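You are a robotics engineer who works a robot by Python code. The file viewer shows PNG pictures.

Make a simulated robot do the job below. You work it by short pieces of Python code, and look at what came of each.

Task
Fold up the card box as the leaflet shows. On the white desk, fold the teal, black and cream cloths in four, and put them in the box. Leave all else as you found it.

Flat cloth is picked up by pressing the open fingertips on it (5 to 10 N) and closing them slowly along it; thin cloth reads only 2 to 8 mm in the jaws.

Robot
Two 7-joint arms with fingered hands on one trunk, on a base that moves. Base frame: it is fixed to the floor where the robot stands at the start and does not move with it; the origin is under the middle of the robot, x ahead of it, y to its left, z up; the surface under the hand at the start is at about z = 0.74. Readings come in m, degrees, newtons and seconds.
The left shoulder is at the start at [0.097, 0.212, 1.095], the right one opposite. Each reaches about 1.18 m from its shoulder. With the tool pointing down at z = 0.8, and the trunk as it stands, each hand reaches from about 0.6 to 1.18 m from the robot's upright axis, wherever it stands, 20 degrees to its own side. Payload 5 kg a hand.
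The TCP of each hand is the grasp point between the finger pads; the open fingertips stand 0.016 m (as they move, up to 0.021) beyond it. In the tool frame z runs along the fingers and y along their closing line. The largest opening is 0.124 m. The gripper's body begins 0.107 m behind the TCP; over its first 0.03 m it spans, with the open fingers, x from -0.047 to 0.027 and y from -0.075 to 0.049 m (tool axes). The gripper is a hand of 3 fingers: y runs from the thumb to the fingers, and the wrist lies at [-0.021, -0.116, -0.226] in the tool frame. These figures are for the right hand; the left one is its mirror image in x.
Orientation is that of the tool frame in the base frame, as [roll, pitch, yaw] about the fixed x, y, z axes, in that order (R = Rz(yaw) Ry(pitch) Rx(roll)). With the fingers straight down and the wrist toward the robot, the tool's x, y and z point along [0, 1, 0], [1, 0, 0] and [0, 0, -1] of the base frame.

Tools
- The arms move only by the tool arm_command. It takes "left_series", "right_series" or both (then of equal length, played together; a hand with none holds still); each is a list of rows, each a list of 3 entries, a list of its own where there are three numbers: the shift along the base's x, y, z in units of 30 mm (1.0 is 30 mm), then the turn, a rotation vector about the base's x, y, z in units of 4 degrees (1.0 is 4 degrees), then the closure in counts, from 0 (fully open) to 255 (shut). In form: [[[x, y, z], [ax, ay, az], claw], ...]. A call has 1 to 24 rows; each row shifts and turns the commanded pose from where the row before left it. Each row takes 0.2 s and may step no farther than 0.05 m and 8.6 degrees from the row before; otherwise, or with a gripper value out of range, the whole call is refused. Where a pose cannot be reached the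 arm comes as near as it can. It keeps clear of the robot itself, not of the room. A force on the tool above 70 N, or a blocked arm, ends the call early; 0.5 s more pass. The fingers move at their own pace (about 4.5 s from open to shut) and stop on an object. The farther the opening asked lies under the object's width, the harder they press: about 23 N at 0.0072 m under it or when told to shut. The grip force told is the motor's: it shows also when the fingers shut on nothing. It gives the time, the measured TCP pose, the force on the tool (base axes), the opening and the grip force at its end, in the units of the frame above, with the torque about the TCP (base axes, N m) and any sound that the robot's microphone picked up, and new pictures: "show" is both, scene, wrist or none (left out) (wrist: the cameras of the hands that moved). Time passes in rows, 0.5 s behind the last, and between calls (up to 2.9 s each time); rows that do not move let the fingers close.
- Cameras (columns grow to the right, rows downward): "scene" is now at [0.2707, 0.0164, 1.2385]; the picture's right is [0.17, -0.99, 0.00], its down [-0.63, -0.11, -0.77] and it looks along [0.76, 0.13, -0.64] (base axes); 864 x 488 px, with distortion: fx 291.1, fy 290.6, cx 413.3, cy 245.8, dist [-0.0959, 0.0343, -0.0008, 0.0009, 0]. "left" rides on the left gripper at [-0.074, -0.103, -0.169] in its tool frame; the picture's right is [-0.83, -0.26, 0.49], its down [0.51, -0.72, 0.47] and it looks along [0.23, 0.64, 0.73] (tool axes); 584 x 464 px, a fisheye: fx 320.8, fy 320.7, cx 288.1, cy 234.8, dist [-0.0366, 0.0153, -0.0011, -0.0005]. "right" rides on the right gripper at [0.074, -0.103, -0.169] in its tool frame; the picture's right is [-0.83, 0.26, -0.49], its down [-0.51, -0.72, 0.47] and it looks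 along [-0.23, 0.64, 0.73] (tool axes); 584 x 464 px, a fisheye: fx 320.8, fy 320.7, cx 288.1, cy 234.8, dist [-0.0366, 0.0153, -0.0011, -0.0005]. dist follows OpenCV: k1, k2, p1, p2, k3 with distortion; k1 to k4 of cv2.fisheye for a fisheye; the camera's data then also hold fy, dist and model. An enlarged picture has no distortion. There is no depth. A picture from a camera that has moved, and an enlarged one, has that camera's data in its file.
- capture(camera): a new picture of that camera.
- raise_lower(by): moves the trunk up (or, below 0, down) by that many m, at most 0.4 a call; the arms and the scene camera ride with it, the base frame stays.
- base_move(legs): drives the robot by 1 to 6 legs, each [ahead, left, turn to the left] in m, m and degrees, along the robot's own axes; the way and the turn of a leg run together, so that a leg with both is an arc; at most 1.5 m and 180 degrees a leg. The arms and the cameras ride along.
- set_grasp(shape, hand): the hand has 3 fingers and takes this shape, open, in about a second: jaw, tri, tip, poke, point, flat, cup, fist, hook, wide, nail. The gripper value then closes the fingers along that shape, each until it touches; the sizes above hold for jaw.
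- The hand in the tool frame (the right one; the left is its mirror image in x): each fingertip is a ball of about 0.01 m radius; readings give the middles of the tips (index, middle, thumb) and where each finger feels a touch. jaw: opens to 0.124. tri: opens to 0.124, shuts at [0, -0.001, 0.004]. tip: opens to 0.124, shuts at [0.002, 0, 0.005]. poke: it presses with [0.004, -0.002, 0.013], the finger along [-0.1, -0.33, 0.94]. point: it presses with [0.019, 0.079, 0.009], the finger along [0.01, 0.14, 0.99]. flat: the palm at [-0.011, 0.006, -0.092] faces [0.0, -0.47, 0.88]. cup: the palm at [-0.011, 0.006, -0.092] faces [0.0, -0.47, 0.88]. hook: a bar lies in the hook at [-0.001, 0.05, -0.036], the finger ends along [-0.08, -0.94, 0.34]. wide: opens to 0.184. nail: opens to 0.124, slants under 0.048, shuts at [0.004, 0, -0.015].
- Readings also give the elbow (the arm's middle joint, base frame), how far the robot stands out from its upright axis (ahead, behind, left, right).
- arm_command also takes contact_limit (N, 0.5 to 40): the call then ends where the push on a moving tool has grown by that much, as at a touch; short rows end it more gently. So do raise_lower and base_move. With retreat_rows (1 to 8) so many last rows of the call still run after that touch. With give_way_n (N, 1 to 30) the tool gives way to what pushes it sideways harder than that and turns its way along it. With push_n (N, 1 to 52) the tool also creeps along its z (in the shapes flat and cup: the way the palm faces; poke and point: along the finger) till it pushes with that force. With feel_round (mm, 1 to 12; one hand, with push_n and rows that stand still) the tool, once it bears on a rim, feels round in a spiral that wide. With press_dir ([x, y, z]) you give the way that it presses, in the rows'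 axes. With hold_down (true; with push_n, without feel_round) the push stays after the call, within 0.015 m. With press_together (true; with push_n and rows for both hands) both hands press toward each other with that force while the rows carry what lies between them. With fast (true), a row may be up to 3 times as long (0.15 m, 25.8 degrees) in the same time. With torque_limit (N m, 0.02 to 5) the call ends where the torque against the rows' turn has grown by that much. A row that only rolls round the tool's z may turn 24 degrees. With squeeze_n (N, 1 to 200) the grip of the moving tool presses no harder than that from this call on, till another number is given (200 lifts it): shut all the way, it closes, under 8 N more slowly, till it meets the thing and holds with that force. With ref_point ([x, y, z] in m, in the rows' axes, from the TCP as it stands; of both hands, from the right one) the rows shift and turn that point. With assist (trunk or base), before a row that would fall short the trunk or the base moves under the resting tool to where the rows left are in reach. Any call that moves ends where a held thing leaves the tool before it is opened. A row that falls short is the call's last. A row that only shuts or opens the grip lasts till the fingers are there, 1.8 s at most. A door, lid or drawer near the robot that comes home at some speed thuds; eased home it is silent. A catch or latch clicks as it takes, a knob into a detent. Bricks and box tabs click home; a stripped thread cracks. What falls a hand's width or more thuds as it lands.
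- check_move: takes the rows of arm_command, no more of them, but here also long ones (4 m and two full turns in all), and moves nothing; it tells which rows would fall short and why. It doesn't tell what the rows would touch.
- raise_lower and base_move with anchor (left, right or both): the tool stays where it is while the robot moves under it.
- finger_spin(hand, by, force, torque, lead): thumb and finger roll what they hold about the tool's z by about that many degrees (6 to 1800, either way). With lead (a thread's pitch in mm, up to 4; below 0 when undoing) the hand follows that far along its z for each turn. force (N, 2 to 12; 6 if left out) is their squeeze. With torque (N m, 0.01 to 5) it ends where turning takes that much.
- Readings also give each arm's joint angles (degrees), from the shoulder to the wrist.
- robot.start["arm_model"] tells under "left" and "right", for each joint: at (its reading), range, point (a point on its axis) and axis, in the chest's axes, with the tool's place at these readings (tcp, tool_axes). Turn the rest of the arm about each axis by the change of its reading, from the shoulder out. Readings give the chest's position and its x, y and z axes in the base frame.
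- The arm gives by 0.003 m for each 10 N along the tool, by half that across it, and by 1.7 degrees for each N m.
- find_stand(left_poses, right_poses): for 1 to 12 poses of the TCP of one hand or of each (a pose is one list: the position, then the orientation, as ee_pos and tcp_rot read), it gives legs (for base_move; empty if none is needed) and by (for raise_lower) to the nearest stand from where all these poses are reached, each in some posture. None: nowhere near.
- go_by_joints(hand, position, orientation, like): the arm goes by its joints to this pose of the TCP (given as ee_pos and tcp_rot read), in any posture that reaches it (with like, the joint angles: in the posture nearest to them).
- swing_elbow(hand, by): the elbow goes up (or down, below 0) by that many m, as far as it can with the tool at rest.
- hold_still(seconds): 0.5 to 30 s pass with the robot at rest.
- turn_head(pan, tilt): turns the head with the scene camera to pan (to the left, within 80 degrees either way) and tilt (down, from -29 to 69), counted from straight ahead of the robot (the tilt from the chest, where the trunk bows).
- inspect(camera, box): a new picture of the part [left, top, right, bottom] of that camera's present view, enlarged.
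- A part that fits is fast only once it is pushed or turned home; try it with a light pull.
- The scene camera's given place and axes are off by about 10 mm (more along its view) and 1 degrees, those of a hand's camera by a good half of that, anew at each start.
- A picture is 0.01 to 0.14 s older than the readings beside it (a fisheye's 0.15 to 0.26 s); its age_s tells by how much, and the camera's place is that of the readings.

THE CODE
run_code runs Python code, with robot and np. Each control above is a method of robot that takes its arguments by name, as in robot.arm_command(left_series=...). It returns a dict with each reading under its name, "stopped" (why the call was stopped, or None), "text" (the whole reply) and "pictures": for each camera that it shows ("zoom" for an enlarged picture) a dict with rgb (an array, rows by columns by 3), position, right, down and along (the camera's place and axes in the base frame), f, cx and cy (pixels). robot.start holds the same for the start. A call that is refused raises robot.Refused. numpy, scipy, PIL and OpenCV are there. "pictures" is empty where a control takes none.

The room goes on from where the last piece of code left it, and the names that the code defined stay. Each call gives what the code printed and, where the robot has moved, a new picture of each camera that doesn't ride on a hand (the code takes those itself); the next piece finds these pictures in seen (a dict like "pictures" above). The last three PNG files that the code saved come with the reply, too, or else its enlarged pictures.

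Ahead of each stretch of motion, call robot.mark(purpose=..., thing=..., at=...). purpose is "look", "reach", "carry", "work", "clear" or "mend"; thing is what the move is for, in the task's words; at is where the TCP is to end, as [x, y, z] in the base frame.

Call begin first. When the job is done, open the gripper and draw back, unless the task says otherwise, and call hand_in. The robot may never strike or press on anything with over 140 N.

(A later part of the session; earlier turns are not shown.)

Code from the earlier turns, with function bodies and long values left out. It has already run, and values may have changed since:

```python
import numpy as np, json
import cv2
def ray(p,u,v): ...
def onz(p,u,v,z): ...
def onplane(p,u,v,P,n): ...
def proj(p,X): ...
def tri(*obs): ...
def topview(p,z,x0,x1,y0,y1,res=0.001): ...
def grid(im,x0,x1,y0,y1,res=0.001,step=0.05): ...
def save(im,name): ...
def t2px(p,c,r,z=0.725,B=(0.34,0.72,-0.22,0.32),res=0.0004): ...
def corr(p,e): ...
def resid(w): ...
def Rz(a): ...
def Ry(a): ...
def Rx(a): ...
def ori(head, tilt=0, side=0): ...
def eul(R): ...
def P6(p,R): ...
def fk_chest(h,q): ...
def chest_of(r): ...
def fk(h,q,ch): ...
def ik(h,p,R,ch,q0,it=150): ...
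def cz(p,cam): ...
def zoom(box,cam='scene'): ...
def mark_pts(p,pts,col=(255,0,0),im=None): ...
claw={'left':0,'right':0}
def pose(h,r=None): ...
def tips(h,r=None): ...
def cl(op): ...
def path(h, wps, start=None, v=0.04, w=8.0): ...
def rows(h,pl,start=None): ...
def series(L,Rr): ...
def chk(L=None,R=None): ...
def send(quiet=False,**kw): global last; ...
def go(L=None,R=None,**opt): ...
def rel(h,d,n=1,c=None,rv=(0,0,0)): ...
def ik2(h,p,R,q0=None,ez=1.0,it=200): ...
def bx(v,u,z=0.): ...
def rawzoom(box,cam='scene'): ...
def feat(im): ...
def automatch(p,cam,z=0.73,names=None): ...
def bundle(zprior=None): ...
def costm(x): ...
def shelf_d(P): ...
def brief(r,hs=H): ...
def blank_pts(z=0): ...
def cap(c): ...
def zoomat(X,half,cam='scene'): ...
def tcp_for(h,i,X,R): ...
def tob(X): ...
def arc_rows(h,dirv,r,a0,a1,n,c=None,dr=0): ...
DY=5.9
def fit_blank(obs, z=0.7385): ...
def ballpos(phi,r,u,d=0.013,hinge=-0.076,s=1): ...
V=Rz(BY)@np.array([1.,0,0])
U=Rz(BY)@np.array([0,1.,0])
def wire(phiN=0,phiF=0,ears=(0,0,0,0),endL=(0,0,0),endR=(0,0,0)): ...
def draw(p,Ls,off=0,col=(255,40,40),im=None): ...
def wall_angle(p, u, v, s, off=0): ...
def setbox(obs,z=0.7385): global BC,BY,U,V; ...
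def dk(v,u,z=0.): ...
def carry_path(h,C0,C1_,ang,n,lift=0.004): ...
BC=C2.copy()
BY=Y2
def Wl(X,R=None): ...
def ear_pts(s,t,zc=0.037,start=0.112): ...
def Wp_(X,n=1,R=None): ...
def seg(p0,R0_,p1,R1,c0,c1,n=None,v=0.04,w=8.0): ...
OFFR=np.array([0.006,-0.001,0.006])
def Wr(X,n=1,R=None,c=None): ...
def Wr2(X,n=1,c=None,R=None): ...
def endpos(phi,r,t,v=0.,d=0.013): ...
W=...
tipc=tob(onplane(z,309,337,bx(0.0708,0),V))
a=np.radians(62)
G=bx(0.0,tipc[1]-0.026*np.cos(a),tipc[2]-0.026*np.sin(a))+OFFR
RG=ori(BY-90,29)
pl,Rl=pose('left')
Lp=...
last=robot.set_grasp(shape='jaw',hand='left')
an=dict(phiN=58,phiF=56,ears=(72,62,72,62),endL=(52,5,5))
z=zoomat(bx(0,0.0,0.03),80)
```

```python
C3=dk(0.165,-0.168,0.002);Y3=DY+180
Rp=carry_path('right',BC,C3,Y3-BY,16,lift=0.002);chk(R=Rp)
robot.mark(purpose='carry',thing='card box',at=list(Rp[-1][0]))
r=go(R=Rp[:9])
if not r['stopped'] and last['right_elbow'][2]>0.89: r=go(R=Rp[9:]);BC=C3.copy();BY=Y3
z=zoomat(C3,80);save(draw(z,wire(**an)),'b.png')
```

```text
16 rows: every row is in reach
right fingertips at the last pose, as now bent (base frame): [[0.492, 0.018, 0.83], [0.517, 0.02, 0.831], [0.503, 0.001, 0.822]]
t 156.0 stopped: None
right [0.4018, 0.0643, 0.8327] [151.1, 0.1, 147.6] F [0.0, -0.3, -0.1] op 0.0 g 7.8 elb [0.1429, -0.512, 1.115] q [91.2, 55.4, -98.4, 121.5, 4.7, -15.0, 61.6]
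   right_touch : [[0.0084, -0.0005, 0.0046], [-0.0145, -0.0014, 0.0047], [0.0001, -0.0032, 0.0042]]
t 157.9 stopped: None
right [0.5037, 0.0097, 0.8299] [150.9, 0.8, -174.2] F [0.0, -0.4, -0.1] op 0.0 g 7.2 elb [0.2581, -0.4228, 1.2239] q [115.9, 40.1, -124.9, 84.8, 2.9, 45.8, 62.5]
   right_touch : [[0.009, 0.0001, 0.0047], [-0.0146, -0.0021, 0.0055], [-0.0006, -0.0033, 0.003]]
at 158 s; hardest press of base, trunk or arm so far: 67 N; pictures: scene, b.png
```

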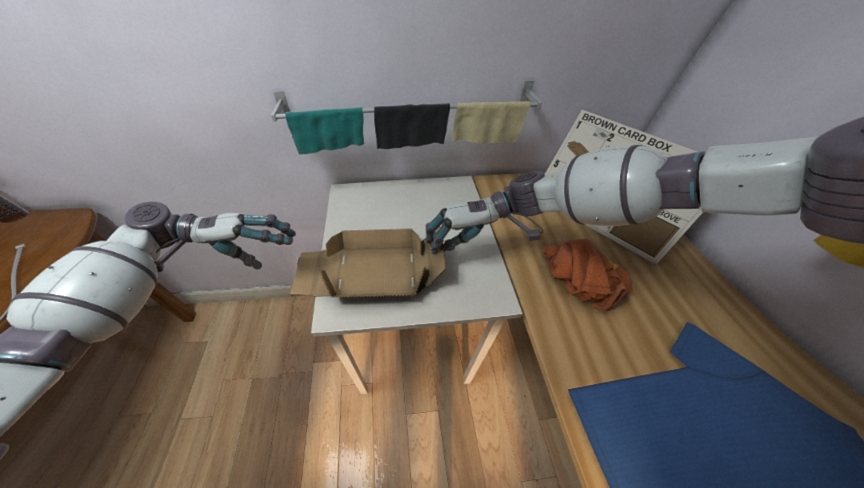

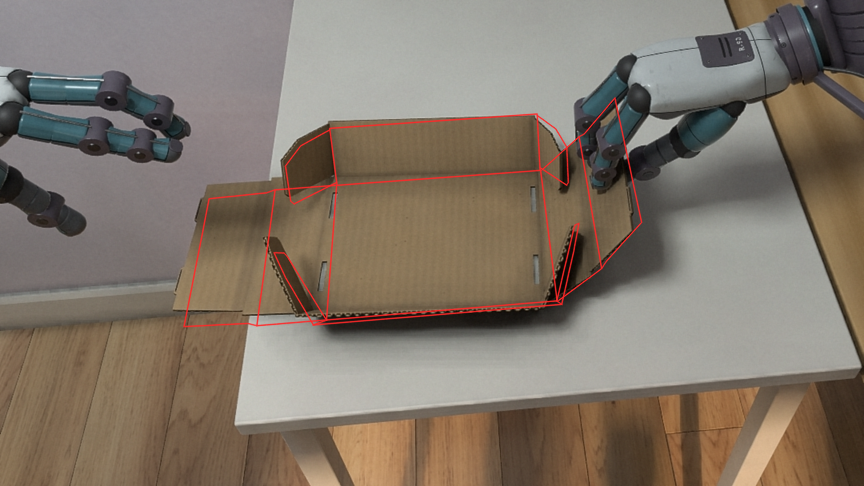

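```python
setbox([(z,207,183,(0.0708,0.2248)),(z,173,309,(-0.0708,0.2248)),(z,333,205,(0.0407,0.0973)),(z,323,276,(-0.0407,0.0973)),(z,533,199,(0.0407,-0.0973)),(z,536,269,(-0.0407,-0.0973))])
print('desk edge u',tob(dk(0.17,0))[1])
pr,Rr=pose('right');HR=bx(0.005,-0.05,0.0155)+OFFR;RH=ori(BY+30,0)
Rp=path('right',[(pr,None,cl(0.034),1),(pr-Rr[:,2]*0.03+[0,0,0.005],None,None,1),(bx(0,-0.15,0.16)+OFFR,ori(BY+78,20),None,2),(HR+[0,0,0.115],ori(BY+45,4),None,4),(HR+[0,0,0.007],RH,None,3)])
TL=np.array([0.0,-0.037,0.0027]);RLo=ori(BY-90,50)
def Wl(X,n=1,c=None,R=None,T=None): R=RLo if R is None else R;T=TL if T is None else T;return (X-R@T,R,c,n)
Lp=path('left',[Wl(bx(0,0.275,0.03),4,cl(0.052)),Wl(bx(0,0.25,-0.026),4)])
chk(Lp,Rp)
robot.mark(purpose='reach',thing='card box floor and second end wall',at=list(HR))
r=go(Lp,Rp)
r=send(right_series=rel('right',[0,0,-0.016],4),contact_limit=3)
r=send(right_series=rel('right',[0,0,0],6),push_n=22,hold_down=True)
an=dict(phiN=58,phiF=58,ears=(62,72,62,72),endR=(52,5,5))
z=zoomat(bx(0,0.04,0.03),75);save(draw(z,wire(**an)),'b.png')
save(np.hstack([draw(cap('left'),wire(**an)),draw(cap('right'),wire(**an),OFFR)]),'c.png')
```

```text
fit [0.4896 0.1717] 2.4659411753345957 res mm [1.5 0.4 0.6 0.9 0.2 0.2]
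desk edge u 0.15929915499743727
13 rows: every row is in reach
left fingertips at the last pose, as now bent (base frame): [[0.472, 0.351, 0.795], [0.496, 0.352, 0.794], [0.477, 0.445, 0.686]]
right fingertips at the last pose, as now bent (base frame): [[0.503, 0.132, 0.762], [0.516, 0.111, 0.762], [0.491, 0.115, 0.763]]
t 161.5 stopped: None
left [0.4797, 0.4002, 0.7418] [129.9, 0.1, 2.5] F [-0.7, 0.2, 0.5] op 0.0525 g 0.1 elb [0.0709, 0.5728, 0.918] q [52.4, 38.4, -20.7, 56.3, 130.1, -93.6, -102.6]
right [0.5026, 0.1215, 0.7674] [180.0, 0.1, 122.6] F [-0.2, -0.2, 0.2] op 0.0311 g 0.1 elb [0.3319, -0.272, 1.2949] q [125.5, 19.3, -135.4, 103.6, 33.6, -33.4, 92.6]
t 162.6 stopped: stopped in row 3 (right hand): the force on the tool changed by as much as was asked; the commanded pose now lies on the row's line, as far along as the tool got
right [0.503, 0.121, 0.7637] [179.9, 0.1, 122.6] F [-0.1, -0.1, 0.5] op 0.0313 g 0.1 elb [0.3309, -0.278, 1.284] q [124.2, 20.1, -133.9, 103.4, 33.8, -34.1, 90.8]
   right_touch : [[0.0146, 0.0286, 0.0169], None, None]
   stopped in row 3 (right hand) : the force on the tool changed by as much as was asked; the commanded pose now lies on the row's line, as far along as the tool got
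t 164.3 stopped: None
right [0.5032, 0.1218, 0.7629] [179.6, -0.1, 122.5] F [0.1, -2.1, 20.1] op 0.0367 g 2.0 elb [0.331, -0.2801, 1.2801] q [123.6, 20.4, -133.5, 103.1, 33.4, -34.1, 90.7]
   left_mean force : [-0.75, 0.09, 0.63]
   right_mean force : [0.47, -1.82, 18.34]
   right_still pressing with : 22
   right_touch : [[0.0134, 0.0271, 0.0156], [-0.0117, 0.0244, 0.0163], [0.0052, -0.0332, 0.016]]
at 164 s; hardest press of base, trunk or arm so far: 67 N; pictures: scene, b.png, c.png
```

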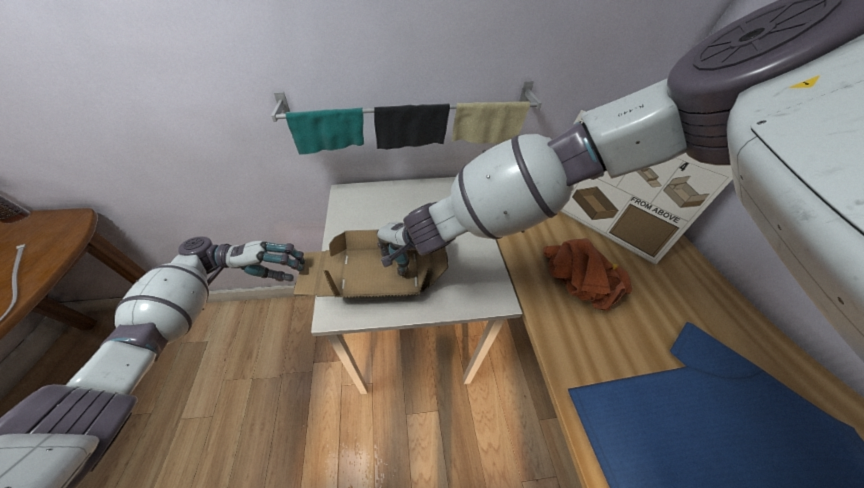

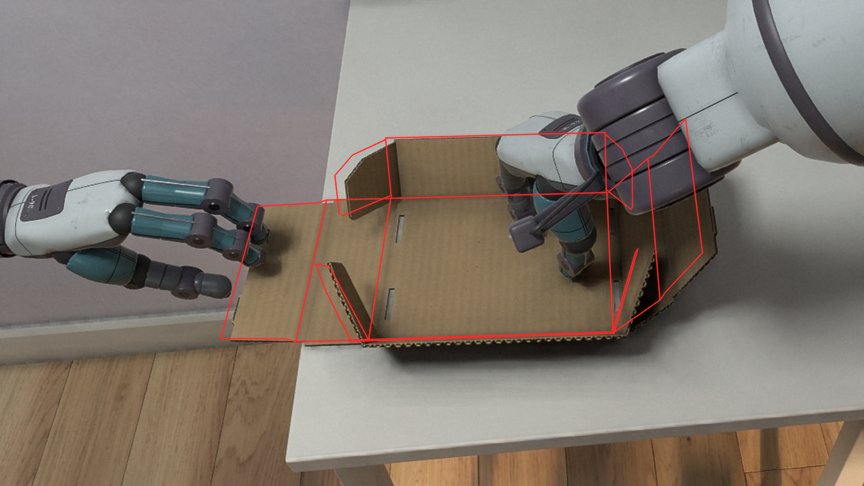

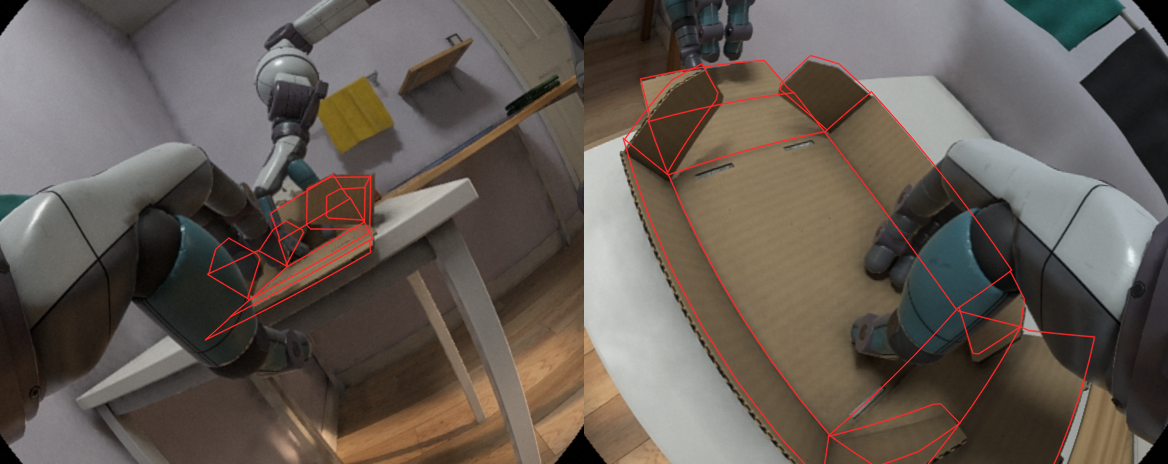

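```python
TL=np.array(last['left_fingertips'][2])
W=[Wl(bx(0,0.222,-0.026)),Wl(bx(0,0.204,-0.025))]+[Wl(endpos(ph,rr,1)) for ph,rr in [(0,0.102),(10,0.102),(22,0.101),(35,0.10),(48,0.10),(62,0.10),(75,0.10)]]
robot.mark(purpose='work',thing='card box second end wall',at=list(W[-1][0]))
r=go(L=path('left',W+[(None,None,None,1)]))
z=zoomat(bx(0,0.06,0.04),65);save(z['rgb'],'b.png')
save(np.hstack([cap('left')['rgb'],cap('right')['rgb']]),'c.png')
```

```text
t 167.5 stopped: None
left [0.486, 0.2908, 0.8616] [130.0, 0.0, 2.5] F [-1.4, 1.4, 0.0] op 0.0521 g 0.1 elb [0.0569, 0.581, 0.9169] q [50.4, 39.6, -20.0, 80.2, 129.7, -79.0, -85.9]
   left_touch : [None, None, [-0.0005, -0.029, 0.0099]]
   right_still pressing with : 22
   right_touch : [[0.0129, 0.024, 0.0151], [-0.0105, 0.0221, 0.015], [0.0055, -0.0289, 0.0154]]
at 168 s; hardest press of base, trunk or arm so far: 67 N; pictures: scene, b.png, c.png
```

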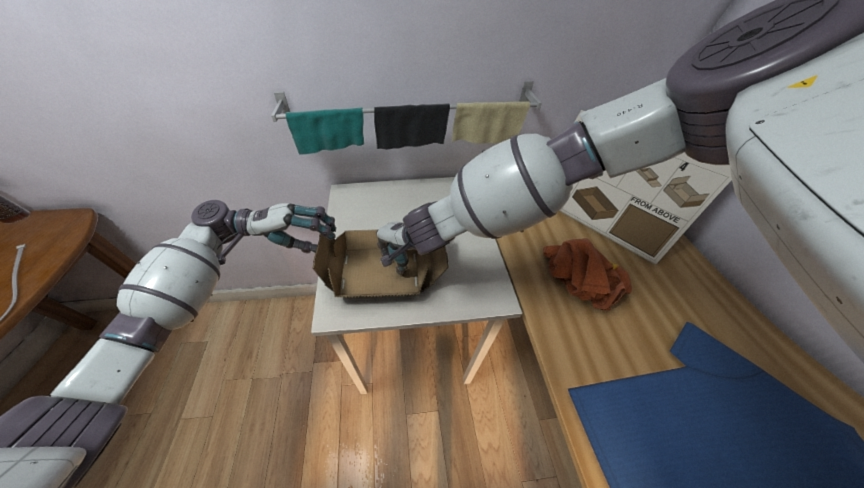

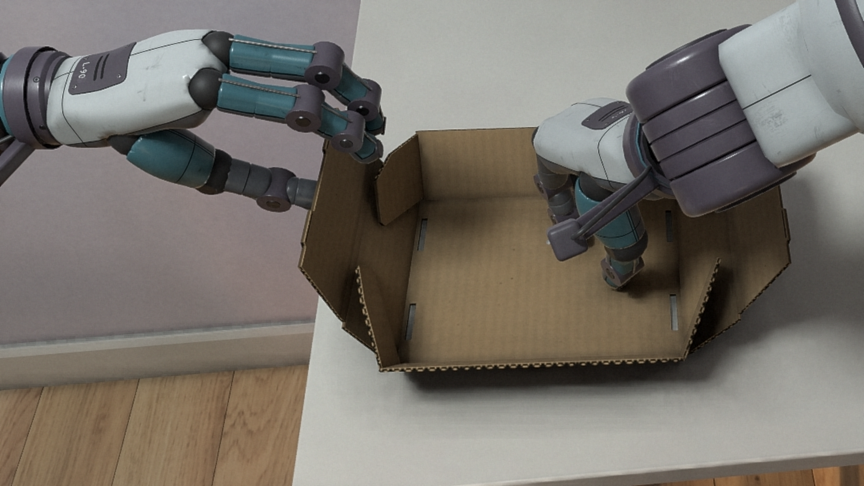

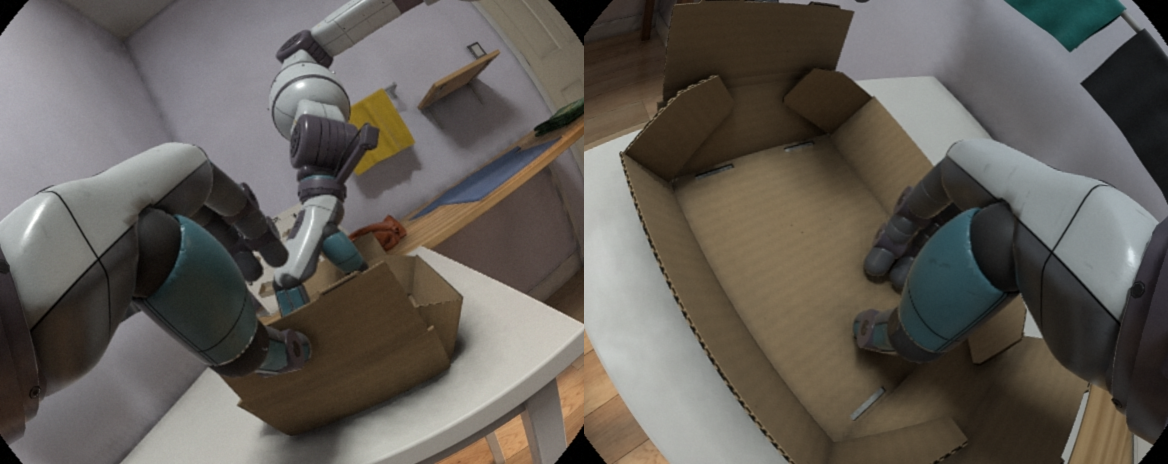

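```python
W=[Wl(endpos(ph,rr,1)) for ph,rr in [(88,0.10),(100,0.099),(110,0.098)]]
robot.mark(purpose='work',thing='card box second end wall',at=list(W[-1][0]))
r=go(L=path('left',W))
save(cap('right')['rgb'],'a.png')
def FT(op): return np.array([0.0035,op/2+0.0095,0.0048])   # middle of the two fingertips, left hand
def wz(w,z,t=1,v=0.): return bx(v,t*(0.1025-w),z)
RF=ori(BY-90,40)
W=[Wl(endpos(ph,rr,1)) for ph,rr in [(88,0.099),(66,0.099),(48,0.10)]]+[Wl(wz(-0.115,0.122),2,cl(0.085),ori(BY-90,45),FT(0.065)),Wl(wz(-0.122,0.085),2,None,RF,FT(0.085))]
robot.mark(purpose='reach',thing='card box inner wall',at=list(W[-1][0]))
r=go(L=path('left',W));print(last['left_fingertips'])
z=zoomat(bx(0,0.10,0.04),65);save(draw(z,wire(55,58,endL=(46,5,5))[7:]),'b.png')
save(np.hstack([draw(cap('left'),wire(55,58,endL=(46,5,5))[7:]),cap('right')['rgb']]),'c.png')
```

```text
t 168.6 stopped: None
left [0.4869, 0.2318, 0.865] [130.1, -0.1, 2.5] F [-1.4, 2.0, 2.1] op 0.0531 g 0.1 elb [0.064, 0.563, 0.9061] q [50.8, 37.1, -22.5, 84.0, 127.1, -74.0, -83.4]
   left_touch : [None, None, [-0.004, -0.0412, 0.0168]]
   right_still pressing with : 22
   right_touch : [[0.0131, 0.0242, 0.0156], [-0.0115, 0.0219, 0.0144], [0.0049, -0.0287, 0.0147]]
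t 170.7 stopped: None
left [0.474, 0.4386, 0.7933] [139.9, 0.2, 2.4] F [-0.7, -0.2, 0.7] op 0.0823 g 0.0 elb [0.052, 0.618, 0.9521] q [52.1, 45.6, -20.4, 66.3, 126.2, -90.1, -95.0]
   right_still pressing with : 22
   right_touch : [[0.0133, 0.0237, 0.0159], [-0.0111, 0.0235, 0.0165], [0.0051, -0.0278, 0.0158]]
[[-0.0077, 0.0525, 0.0044], [0.0151, 0.0518, 0.0038], [0.0, -0.0543, 0.0024]]
at 171 s; hardest press of base, trunk or arm so far: 67 N; pictures: scene, a.png, b.png, c.png
```

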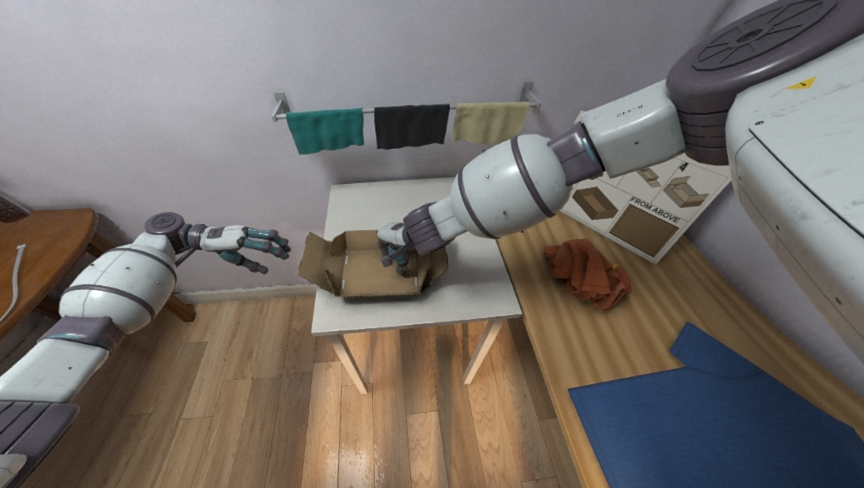

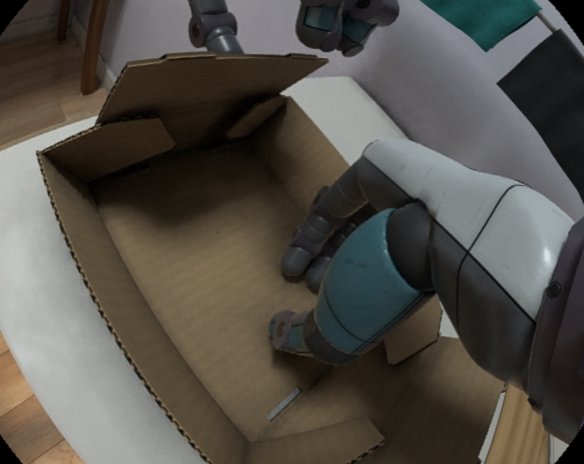

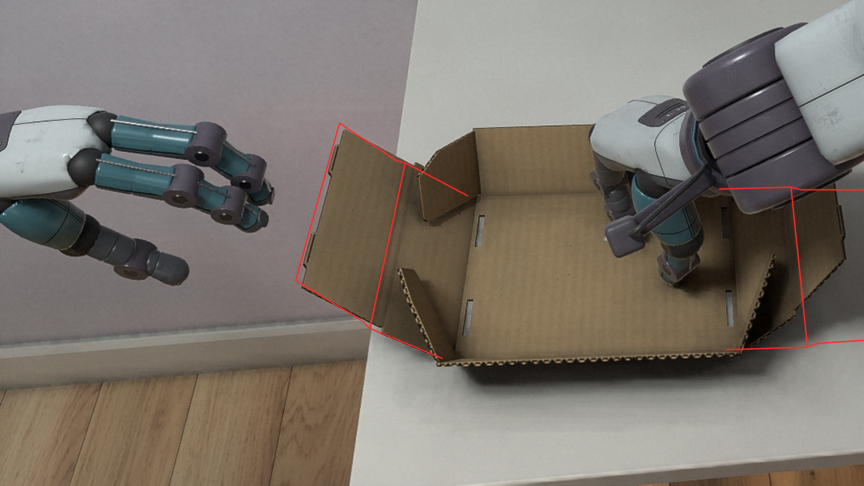

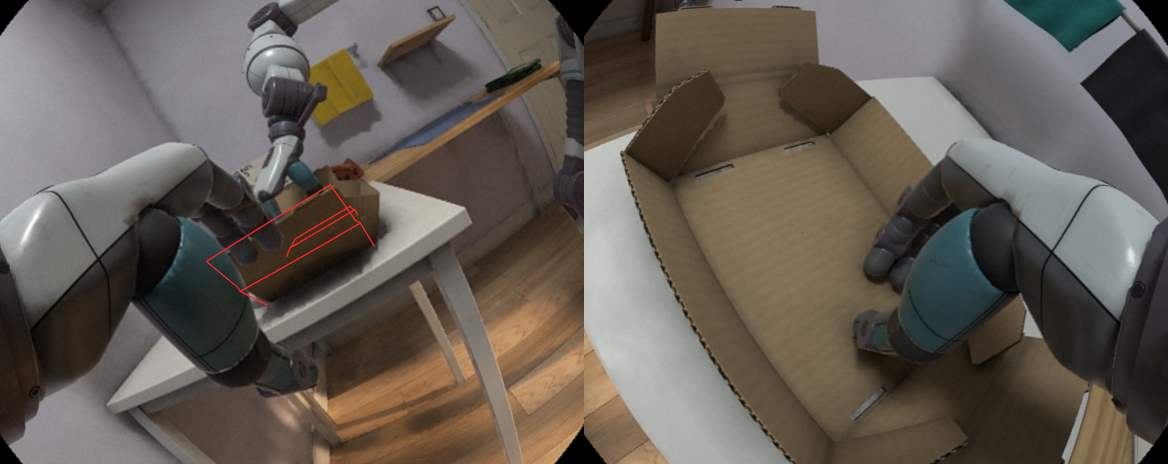

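```python
S=[(-0.095,0.072,44,0.077),(-0.080,0.071,45,0.072),(-0.054,0.090,45,0.066),(-0.025,0.101,43,0.061),(0.003,0.104,39,0.056),(0.028,0.102,33,0.055),(0.044,0.089,26,0.055),(0.053,0.074,19,0.055)]
W=[Wl(wz(w,z_),1,cl(0.055),ori(BY-90,tl),FT(op)) for w,z_,tl,op in S]
chk(L=path('left',W))
robot.mark(purpose='work',thing='card box inner wall',at=list(W[-1][0]))
r=go(L=path('left',W[:6]+[(None,None,None,1)]))
print([np.round(tob(t),3) for t in tips('left')])
z=zoomat(bx(0,0.07,0.05),55);save(z['rgb'],'b.png')
save(np.hstack([cap('left')['rgb'],cap('right')['rgb']]),'c.png')
```

```text
8 rows: every row is in reach
left fingertips at the last pose, as now bent (base frame): [[0.477, 0.206, 0.817], [0.5, 0.208, 0.818], [0.481, 0.307, 0.784]]
t 172.6 stopped: None
left [0.4812, 0.2806, 0.8242] [147.2, -0.1, 2.4] F [-0.7, 2.6, 1.0] op 0.0542 g 0.1 elb [0.063, 0.6009, 0.9399] q [53.1, 43.1, -27.0, 86.1, 116.1, -73.8, -78.9]
   left_touch : [[-0.0132, 0.0379, 0.0159], [0.0156, 0.0432, 0.0128], None]
   right_still pressing with : 22
   right_touch : [[0.0136, 0.0234, 0.0161], [-0.0114, 0.023, 0.0159], [0.0051, -0.028, 0.0149]]
[array([-0.012,  0.076,  0.101]), array([0.012, 0.074, 0.102]), array([-0.003,  0.14 ,  0.063])]
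at 173 s; hardest press of base, trunk or arm so far: 67 N; pictures: scene, b.png, c.png
```

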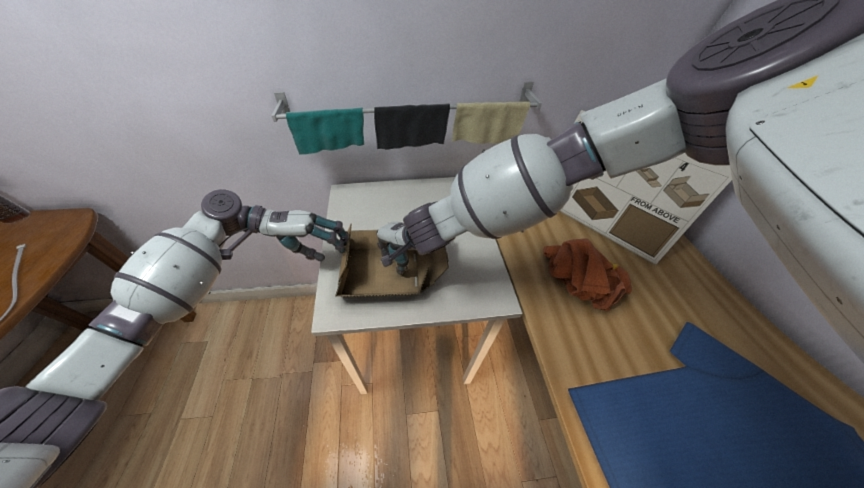

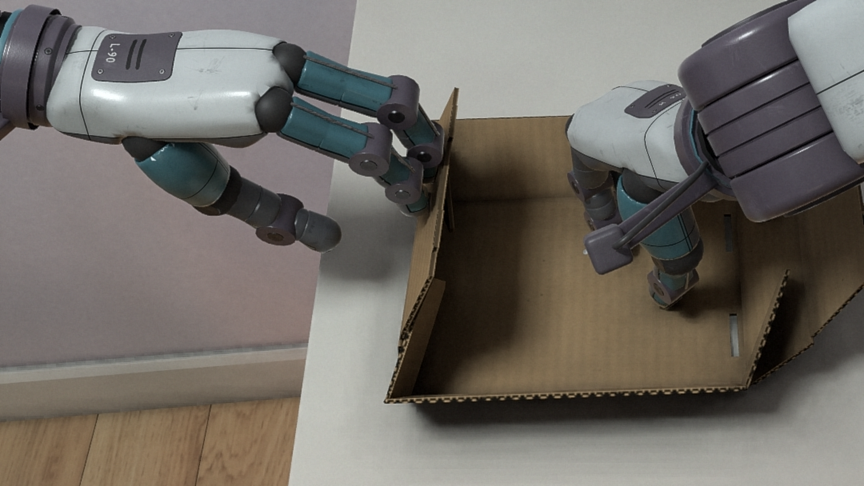

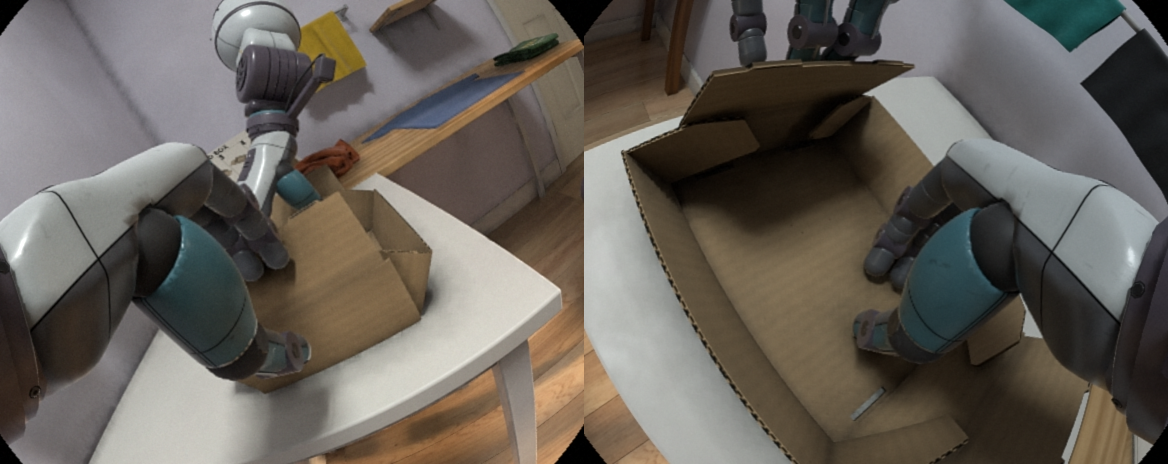

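```python
r=go(L=path('left',[w[:3]+(2,) for w in W[6:]]),contact_limit=9)
print([np.round(tob(t),3) for t in tips('left')])
z=zoomat(bx(0,0.07,0.05),55);save(z['rgb'],'b.png')
save(np.hstack([cap('left')['rgb'],cv2.convertScaleAbs(cap('right')['rgb'],alpha=1.5)]),'c.png')
```

```text
t 174.3 stopped: None
left [0.4832, 0.2557, 0.8089] [160.1, -0.2, 2.6] F [-2.2, 1.8, 6.9] op 0.0561 g 0.1 elb [0.0851, 0.6029, 0.9581] q [57.9, 44.0, -34.7, 90.9, 103.9, -70.7, -69.2]
   left_touch : [[-0.0135, 0.041, 0.0167], [0.01, 0.0349, 0.0162], None]
   right_still pressing with : 22
   right_touch : [[0.0131, 0.024, 0.016], [-0.0108, 0.0232, 0.0155], [0.0046, -0.0282, 0.0161]]
[array([-0.012,  0.046,  0.08 ]), array([0.013, 0.048, 0.078]), array([-0.002,  0.119,  0.055])]
at 174 s; hardest press of base, trunk or arm so far: 67 N; pictures: scene, b.png, c.png
```

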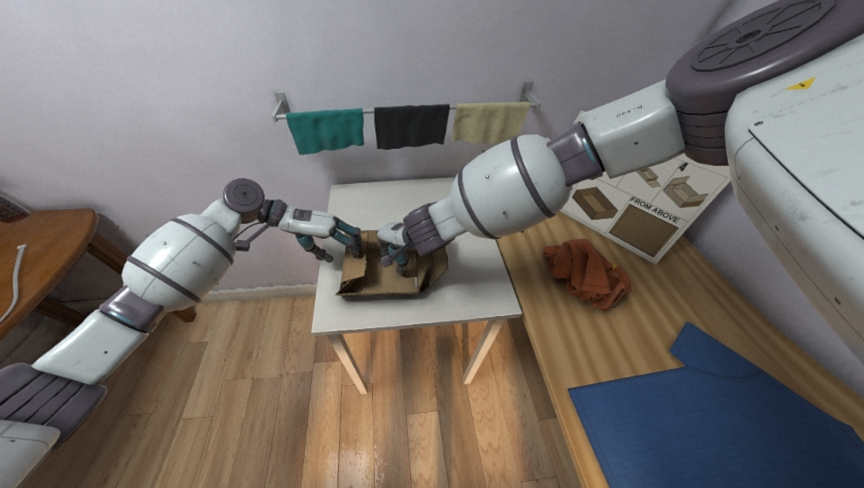

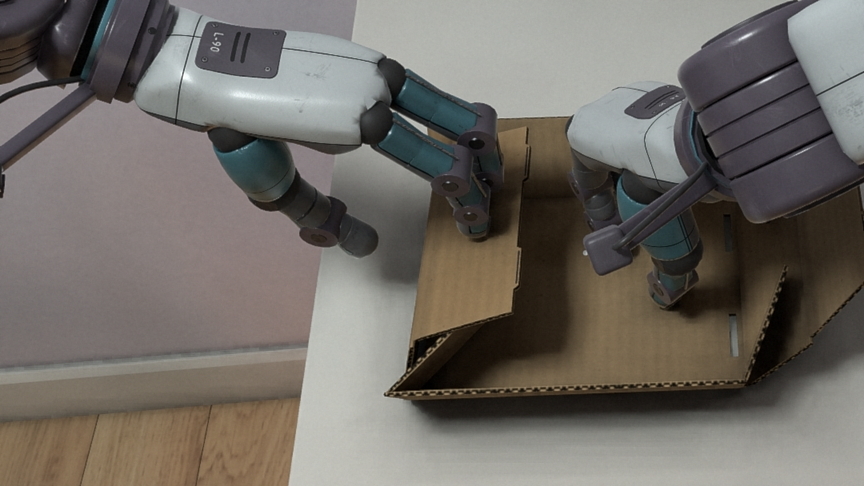

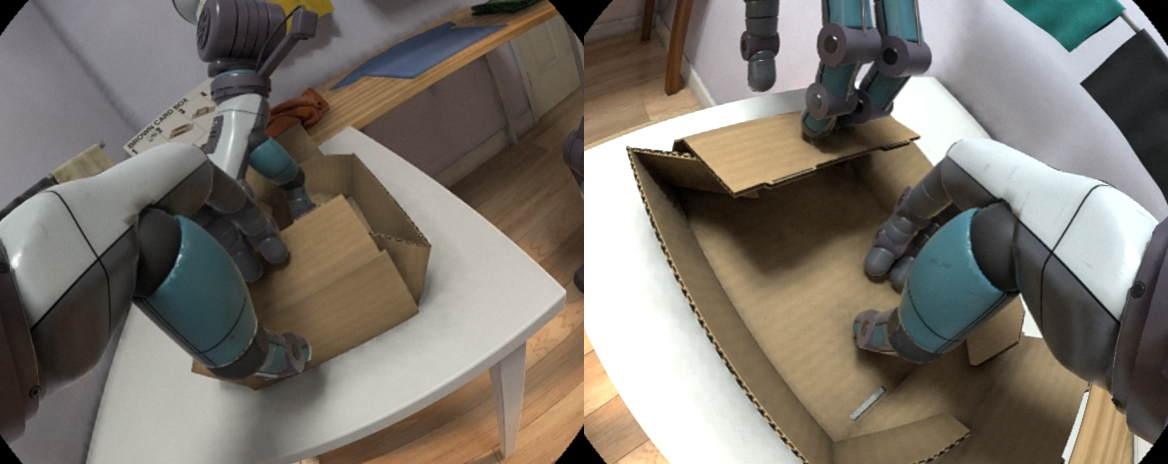

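```python
def side(p,u,v,vv,t=1,off=0):
    X=tob(onplane(p,u,v,bx(vv,0)+off,V)-off);return np.round([0.1025-t*X[1],X[2]],4)
print('tip',side(z,512,314,-0.0708),'spine',side(z,412,341,-0.073),'outer top',side(z,409,348,-0.076),'far tip',side(z,528,127,0.0708))
rc=cap('right');OF2=np.array([0.006,-0.001,0.008])
print('tip',side(rc,149,193,-0.0708,1,OF2),'spine',side(rc,96,140,-0.073,1,OF2),'far tip',side(rc,336,139,0.0708,1,OF2))
print(wall_angle(z,560,391,-1),wall_angle(z,540,117,1))
zr_=zoom([30,100,350,300],'right');save(cv2.convertScaleAbs(draw(zr_,wire(62,62,endL=(108,33,33))[7:9],OF2),alpha=1.6),'a.png')
```

```text
tip [0.0825 0.0738] spine [0.0228 0.0529] outer top [0.021  0.0503] far tip [0.0824 0.0761]
tip [0.0767 0.0718] spine [0.0137 0.0444] far tip [0.0793 0.074 ]
58.0 23.25
at 174 s; hardest press of base, trunk or arm so far: 67 N; pictures: a.png
```

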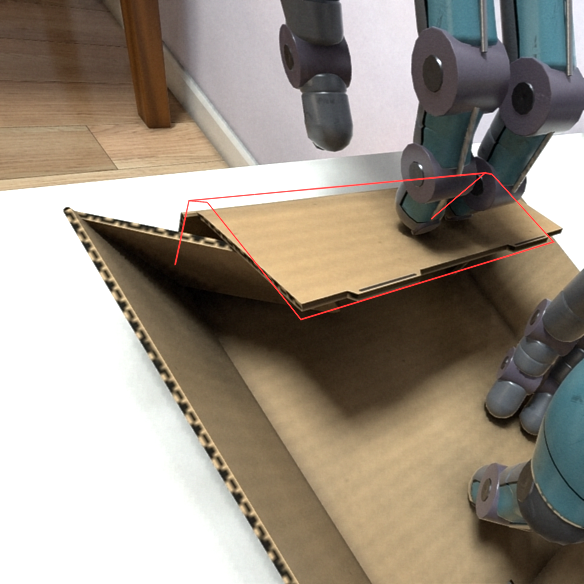

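```python
r=send(left_series=rel('left',-U*0.002+np.array([0,0,-0.010]),4,rv=-V*0)+rel('left',U*0.003+np.array([0,0,-0.010]),4),contact_limit=10)
print([np.round(tob(t),3) for t in tips('left')])
z=zoomat(bx(0,0.07,0.05),55);save(z['rgb'],'b.png')
zr_=zoom([30,80,350,300],'right');save(cv2.convertScaleAbs(zr_['rgb'],alpha=1.6),'a.png')
```

```text
t 176.4 stopped: None
left [0.4836, 0.2551, 0.7871] [160.5, 0.0, 2.6] F [0.4, -2.5, 5.3] op 0.0538 g 0.0 elb [0.084, 0.5979, 0.9511] q [57.1, 43.2, -35.1, 89.3, 103.1, -70.3, -70.7]
   left_touch : [[-0.0086, 0.0287, 0.0106], [0.015, 0.0362, 0.0162], None]
   right_still pressing with : 22
   right_touch : [[0.0134, 0.0253, 0.0163], [-0.0116, 0.0231, 0.0163], [0.0043, -0.0285, 0.0158]]
[array([-0.011,  0.05 ,  0.055]), array([0.013, 0.046, 0.057]), array([-0.002,  0.118,  0.033])]
at 177 s; hardest press of base, trunk or arm so far: 67 N; pictures: scene, b.png, a.png
```

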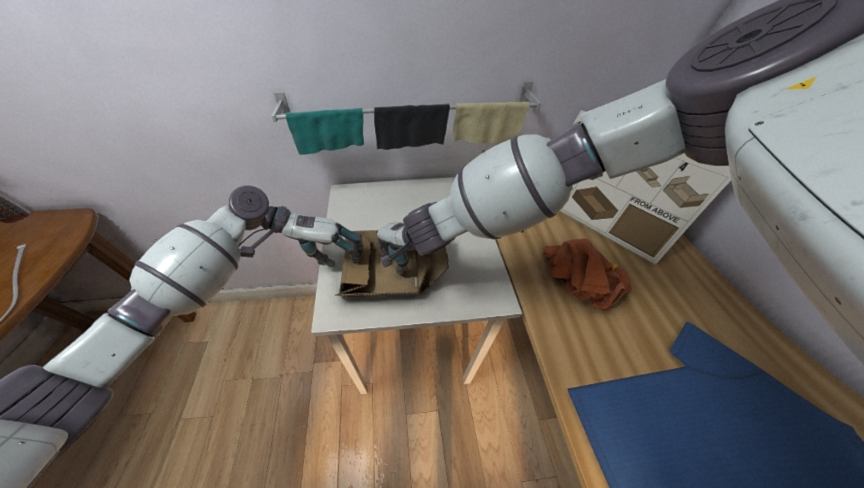

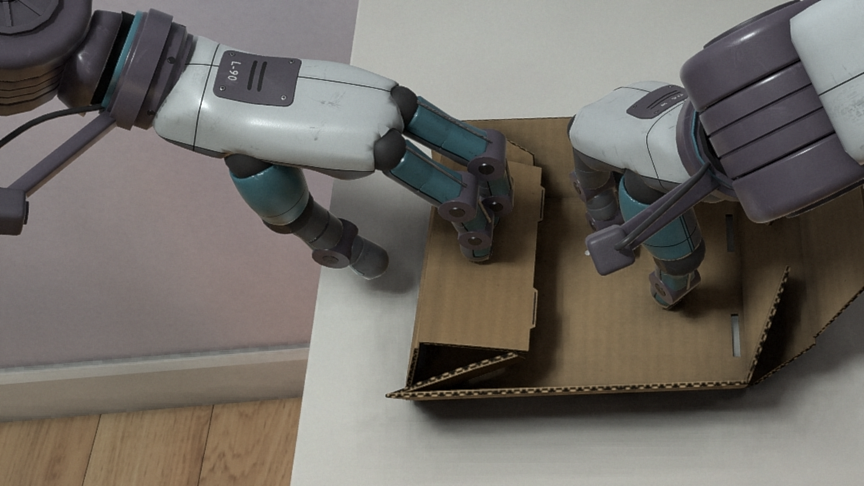

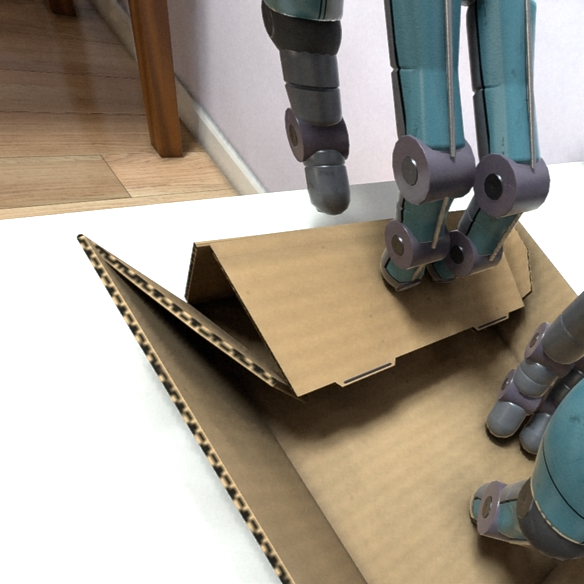

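```python
S=[(0.055,0.072,20),(0.047,0.090,24),(0.028,0.106,28),(0.0,0.113,30),(-0.03,0.113,28),(-0.06,0.125,22)]
W=[Wl(wz(w,z_),1,None,ori(BY-90,tl),FT(0.055)) for w,z_,tl in S]
robot.mark(purpose='mend',thing='card box inner wall',at=list(W[-1][0]))
r=go(L=path('left',W+[(None,None,None,2)]))
z=zoomat(bx(0,0.03,0.04),65);save(draw(z,wire(58,58)[:1]),'b.png')
save(np.hstack([cap('left')['rgb'],cv2.convertScaleAbs(cap('right')['rgb'],alpha=1.3)]),'c.png')
```

```text
t 178.5 stopped: None
left [0.4771, 0.3721, 0.8525] [158.1, 0.0, 2.5] F [-0.3, 0.2, 0.4] op 0.0548 g 0.0 elb [0.057, 0.648, 0.9932] q [56.5, 51.3, -27.8, 87.2, 113.3, -78.4, -75.9]
   left_mean force : [-0.32, 0.36, 0.62]
   right_mean force : [0.03, -0.22, 21.77]
   right_still pressing with : 22
   right_touch : [[0.0132, 0.0228, 0.0161], [-0.011, 0.0228, 0.0158], [0.0057, -0.0282, 0.0161]]
at 178 s; hardest press of base, trunk or arm so far: 67 N; pictures: scene, b.png, c.png
```

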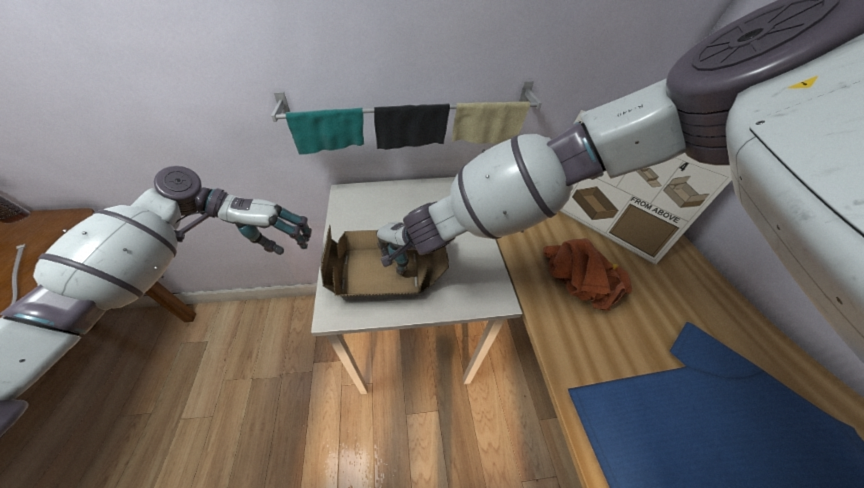

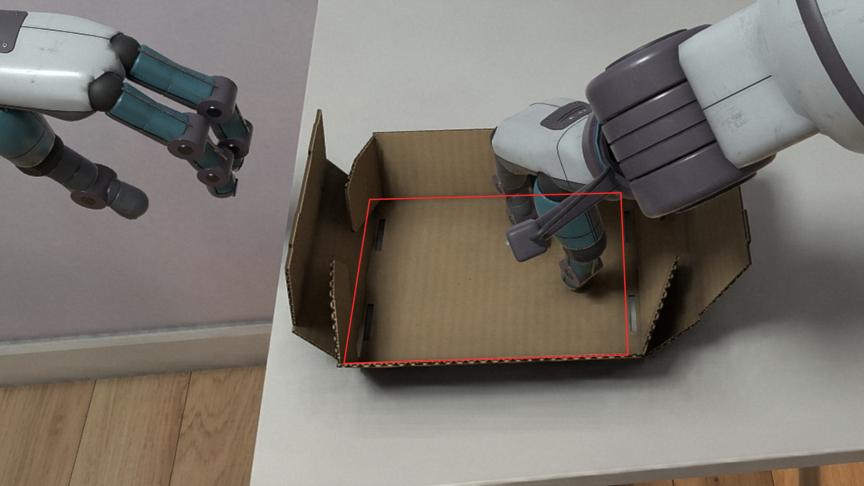

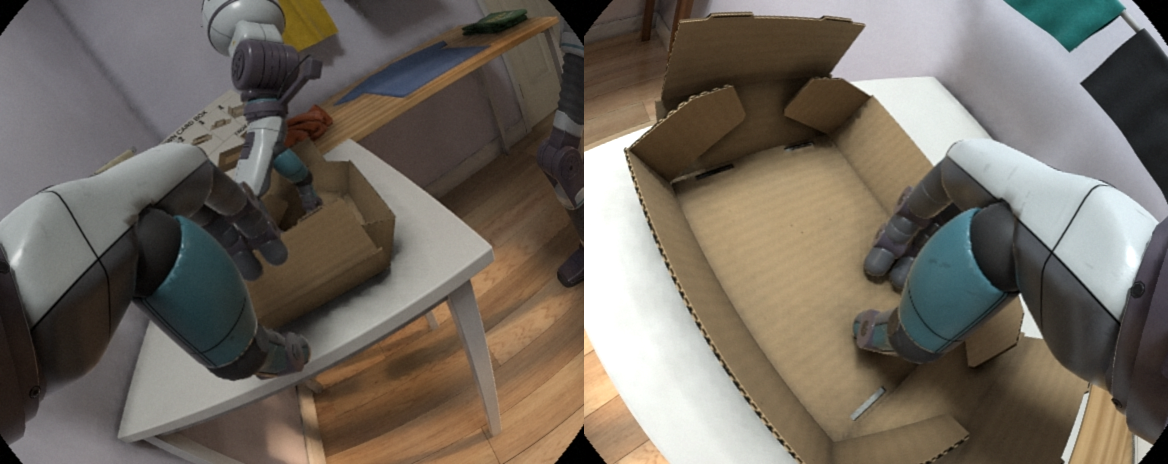

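```python
zr_=zoom([20,0,340,260],'right');save(cv2.convertScaleAbs(zr_['rgb'],alpha=1.4),'a.png')
rc=cap('right')
def shifted(p,off):
    q=dict(p);q['position']=np.array(p['position'])-off;return q
for OF in (np.array([0.006,-0.001,0.008]),):
    rs=shifted(rc,OF)
    print('near top',tob(tri((z,338,366),(rs,42,150))[0]),tri((z,338,366),(rs,42,150))[1])
    print('far top',tob(tri((z,373,133),(rs,284,96))[0]),tri((z,373,133),(rs,284,96))[1])
    print('slots',tob(onz(rs,131,172,0.7385)),tob(onz(rs,216,146,0.7385)),tob(onz(rs,285,404,0.7385)),tob(onz(z,369,322,0.7385)),tob(onz(z,378,234,0.7385)),tob(onz(z,633,313,0.7385)))
    print('tips',tob(tri((z,319,110),(rs,280,23))[0]),tob(tri((z,286,270),(rs,95,21))[0]))
    print('corners',tob(onz(rs,89,183,0.7385)),tob(onz(rs,245,134,0.7385)),tob(onz(rs,250,441,0.7385)))
```

```text
near top [-0.1069  0.0913  0.0476] [0.0001, 0.0001]
far top [0.1006 0.0946 0.0479] [0.0031, 0.0031]
slots [-0.0425  0.0889  0.    ] [0.0385 0.0902 0.    ] [-0.0418 -0.1029  0.    ] [-0.0418  0.0876 -0.    ] [0.04   0.0904 0.    ] [-0.0408 -0.1068  0.    ]
tips [0.0665 0.1168 0.1113] [-0.0732  0.1162  0.1094]
corners [-0.0756  0.0917  0.    ] [0.0765 0.096  0.    ] [-0.0763 -0.1058  0.    ]
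at 178 s; hardest press of base, trunk or arm so far: 67 N; pictures: a.png
```

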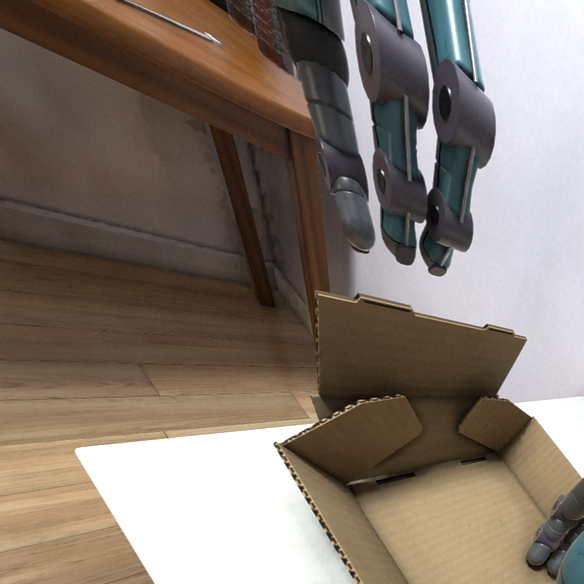

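```python
setbox([(z,369,322,(-0.0407,0.0973)),(z,378,234,(0.0407,0.0973)),(z,633,313,(-0.0407,-0.0973)),(rs,131,172,(-0.0407,0.0973)),(rs,216,146,(0.0407,0.0973))])
RW=ori(BY-180,0)
Lp=path('left',[(bx(0.0,0.19,0.15),ori(BY-115,14),None,3),(bx(-0.02,0.11,0.16),ori(BY-152,4),None,5),(bx(-0.035,0.058,0.125),ori(BY-180,-8),None,4)])
chk(Lp)
print(ik2('left',Lp[-1][0],Lp[-1][1],last['left_joint angles']),ik2('left',bx(0,0.055,0.02),RW,last['left_joint angles']))
```

```text
fit [0.4894 0.1635] 3.1005830309219755 res mm [1.2 1.3 1.  0.3 0.9]
13 rows: every row is in reach
left fingertips at the last pose, as now bent (base frame): [[0.415, 0.227, 0.853], [0.416, 0.203, 0.853], [0.489, 0.222, 0.865]]
(array([  94.1035,   36.4263,  -75.7328,   93.2374,   97.5225, -106.5181, -118.5261]), np.float64(0.0), 8, array([0.2502, 0.5414, 1.102 ]), array([0.5356, 0.2026, 1.1029])) (array([  93.1612,   28.7703,  -84.0603,   73.1368,   99.5115, -104.0277, -131.1023]), np.float64(0.0), 11, array([0.2742, 0.4843, 1.0789]), array([0.6032, 0.2032, 0.984 ]))
at 178 s; hardest press of base, trunk or arm so far: 67 N; pictures: scene
```

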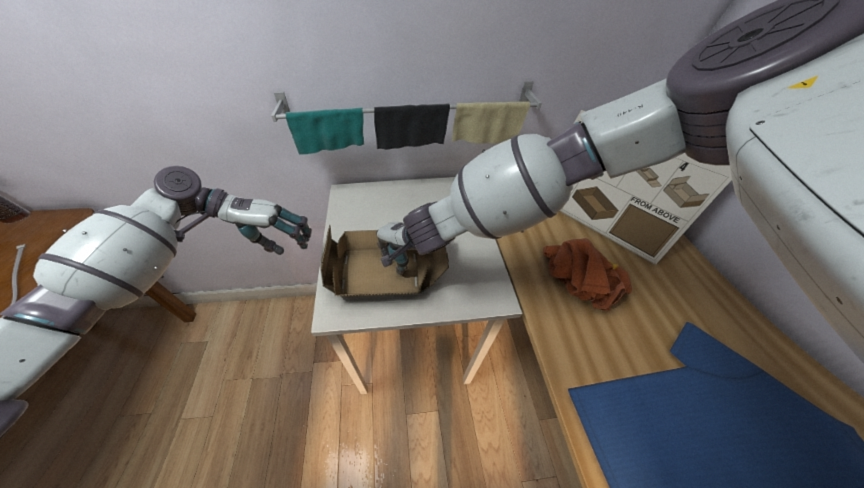

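```python
robot.mark(purpose='reach',thing='card box long walls',at=list(Lp[-1][0]))
r=go(L=Lp)
last=robot.set_grasp(shape='wide',hand='left');claw['left']=0
print(last['left_fingertips'],last['left_opening'],[np.round(tob(t),3) for t in tips('left')])
z=zoomat(bx(0,0.03,0.08),75);save(mark_pts(z,tips('left')),'b.png')
save(np.hstack([draw(cap('left'),wire(58,63)[:2]+wire(58,63)[4:5]),cap('right')['rgb']]),'c.png')
```

```text
t 181.5 stopped: None
left [0.4517, 0.2194, 0.863] [-171.7, 0.1, -87.1] F [-0.3, 0.0, 0.7] op 0.0548 g 0.0 elb [0.258, 0.545, 1.126] q [98.1, 37.0, -81.7, 93.3, 100.1, -102.8, -119.3]
   right_still pressing with : 22
   right_touch : [[0.0129, 0.024, 0.0156], [-0.0109, 0.0229, 0.0159], [0.0048, -0.0278, 0.0166]]
[[-0.0093, 0.1002, -0.0187], [0.0161, 0.1002, -0.0163], [0.0025, -0.102, -0.0183]] 0.177 [array([-0.137,  0.068,  0.129]), array([-0.136,  0.042,  0.127]), array([0.063, 0.056, 0.157])]
at 182 s; hardest press of base, trunk or arm so far: 67 N; pictures: scene, b.png, c.png
```

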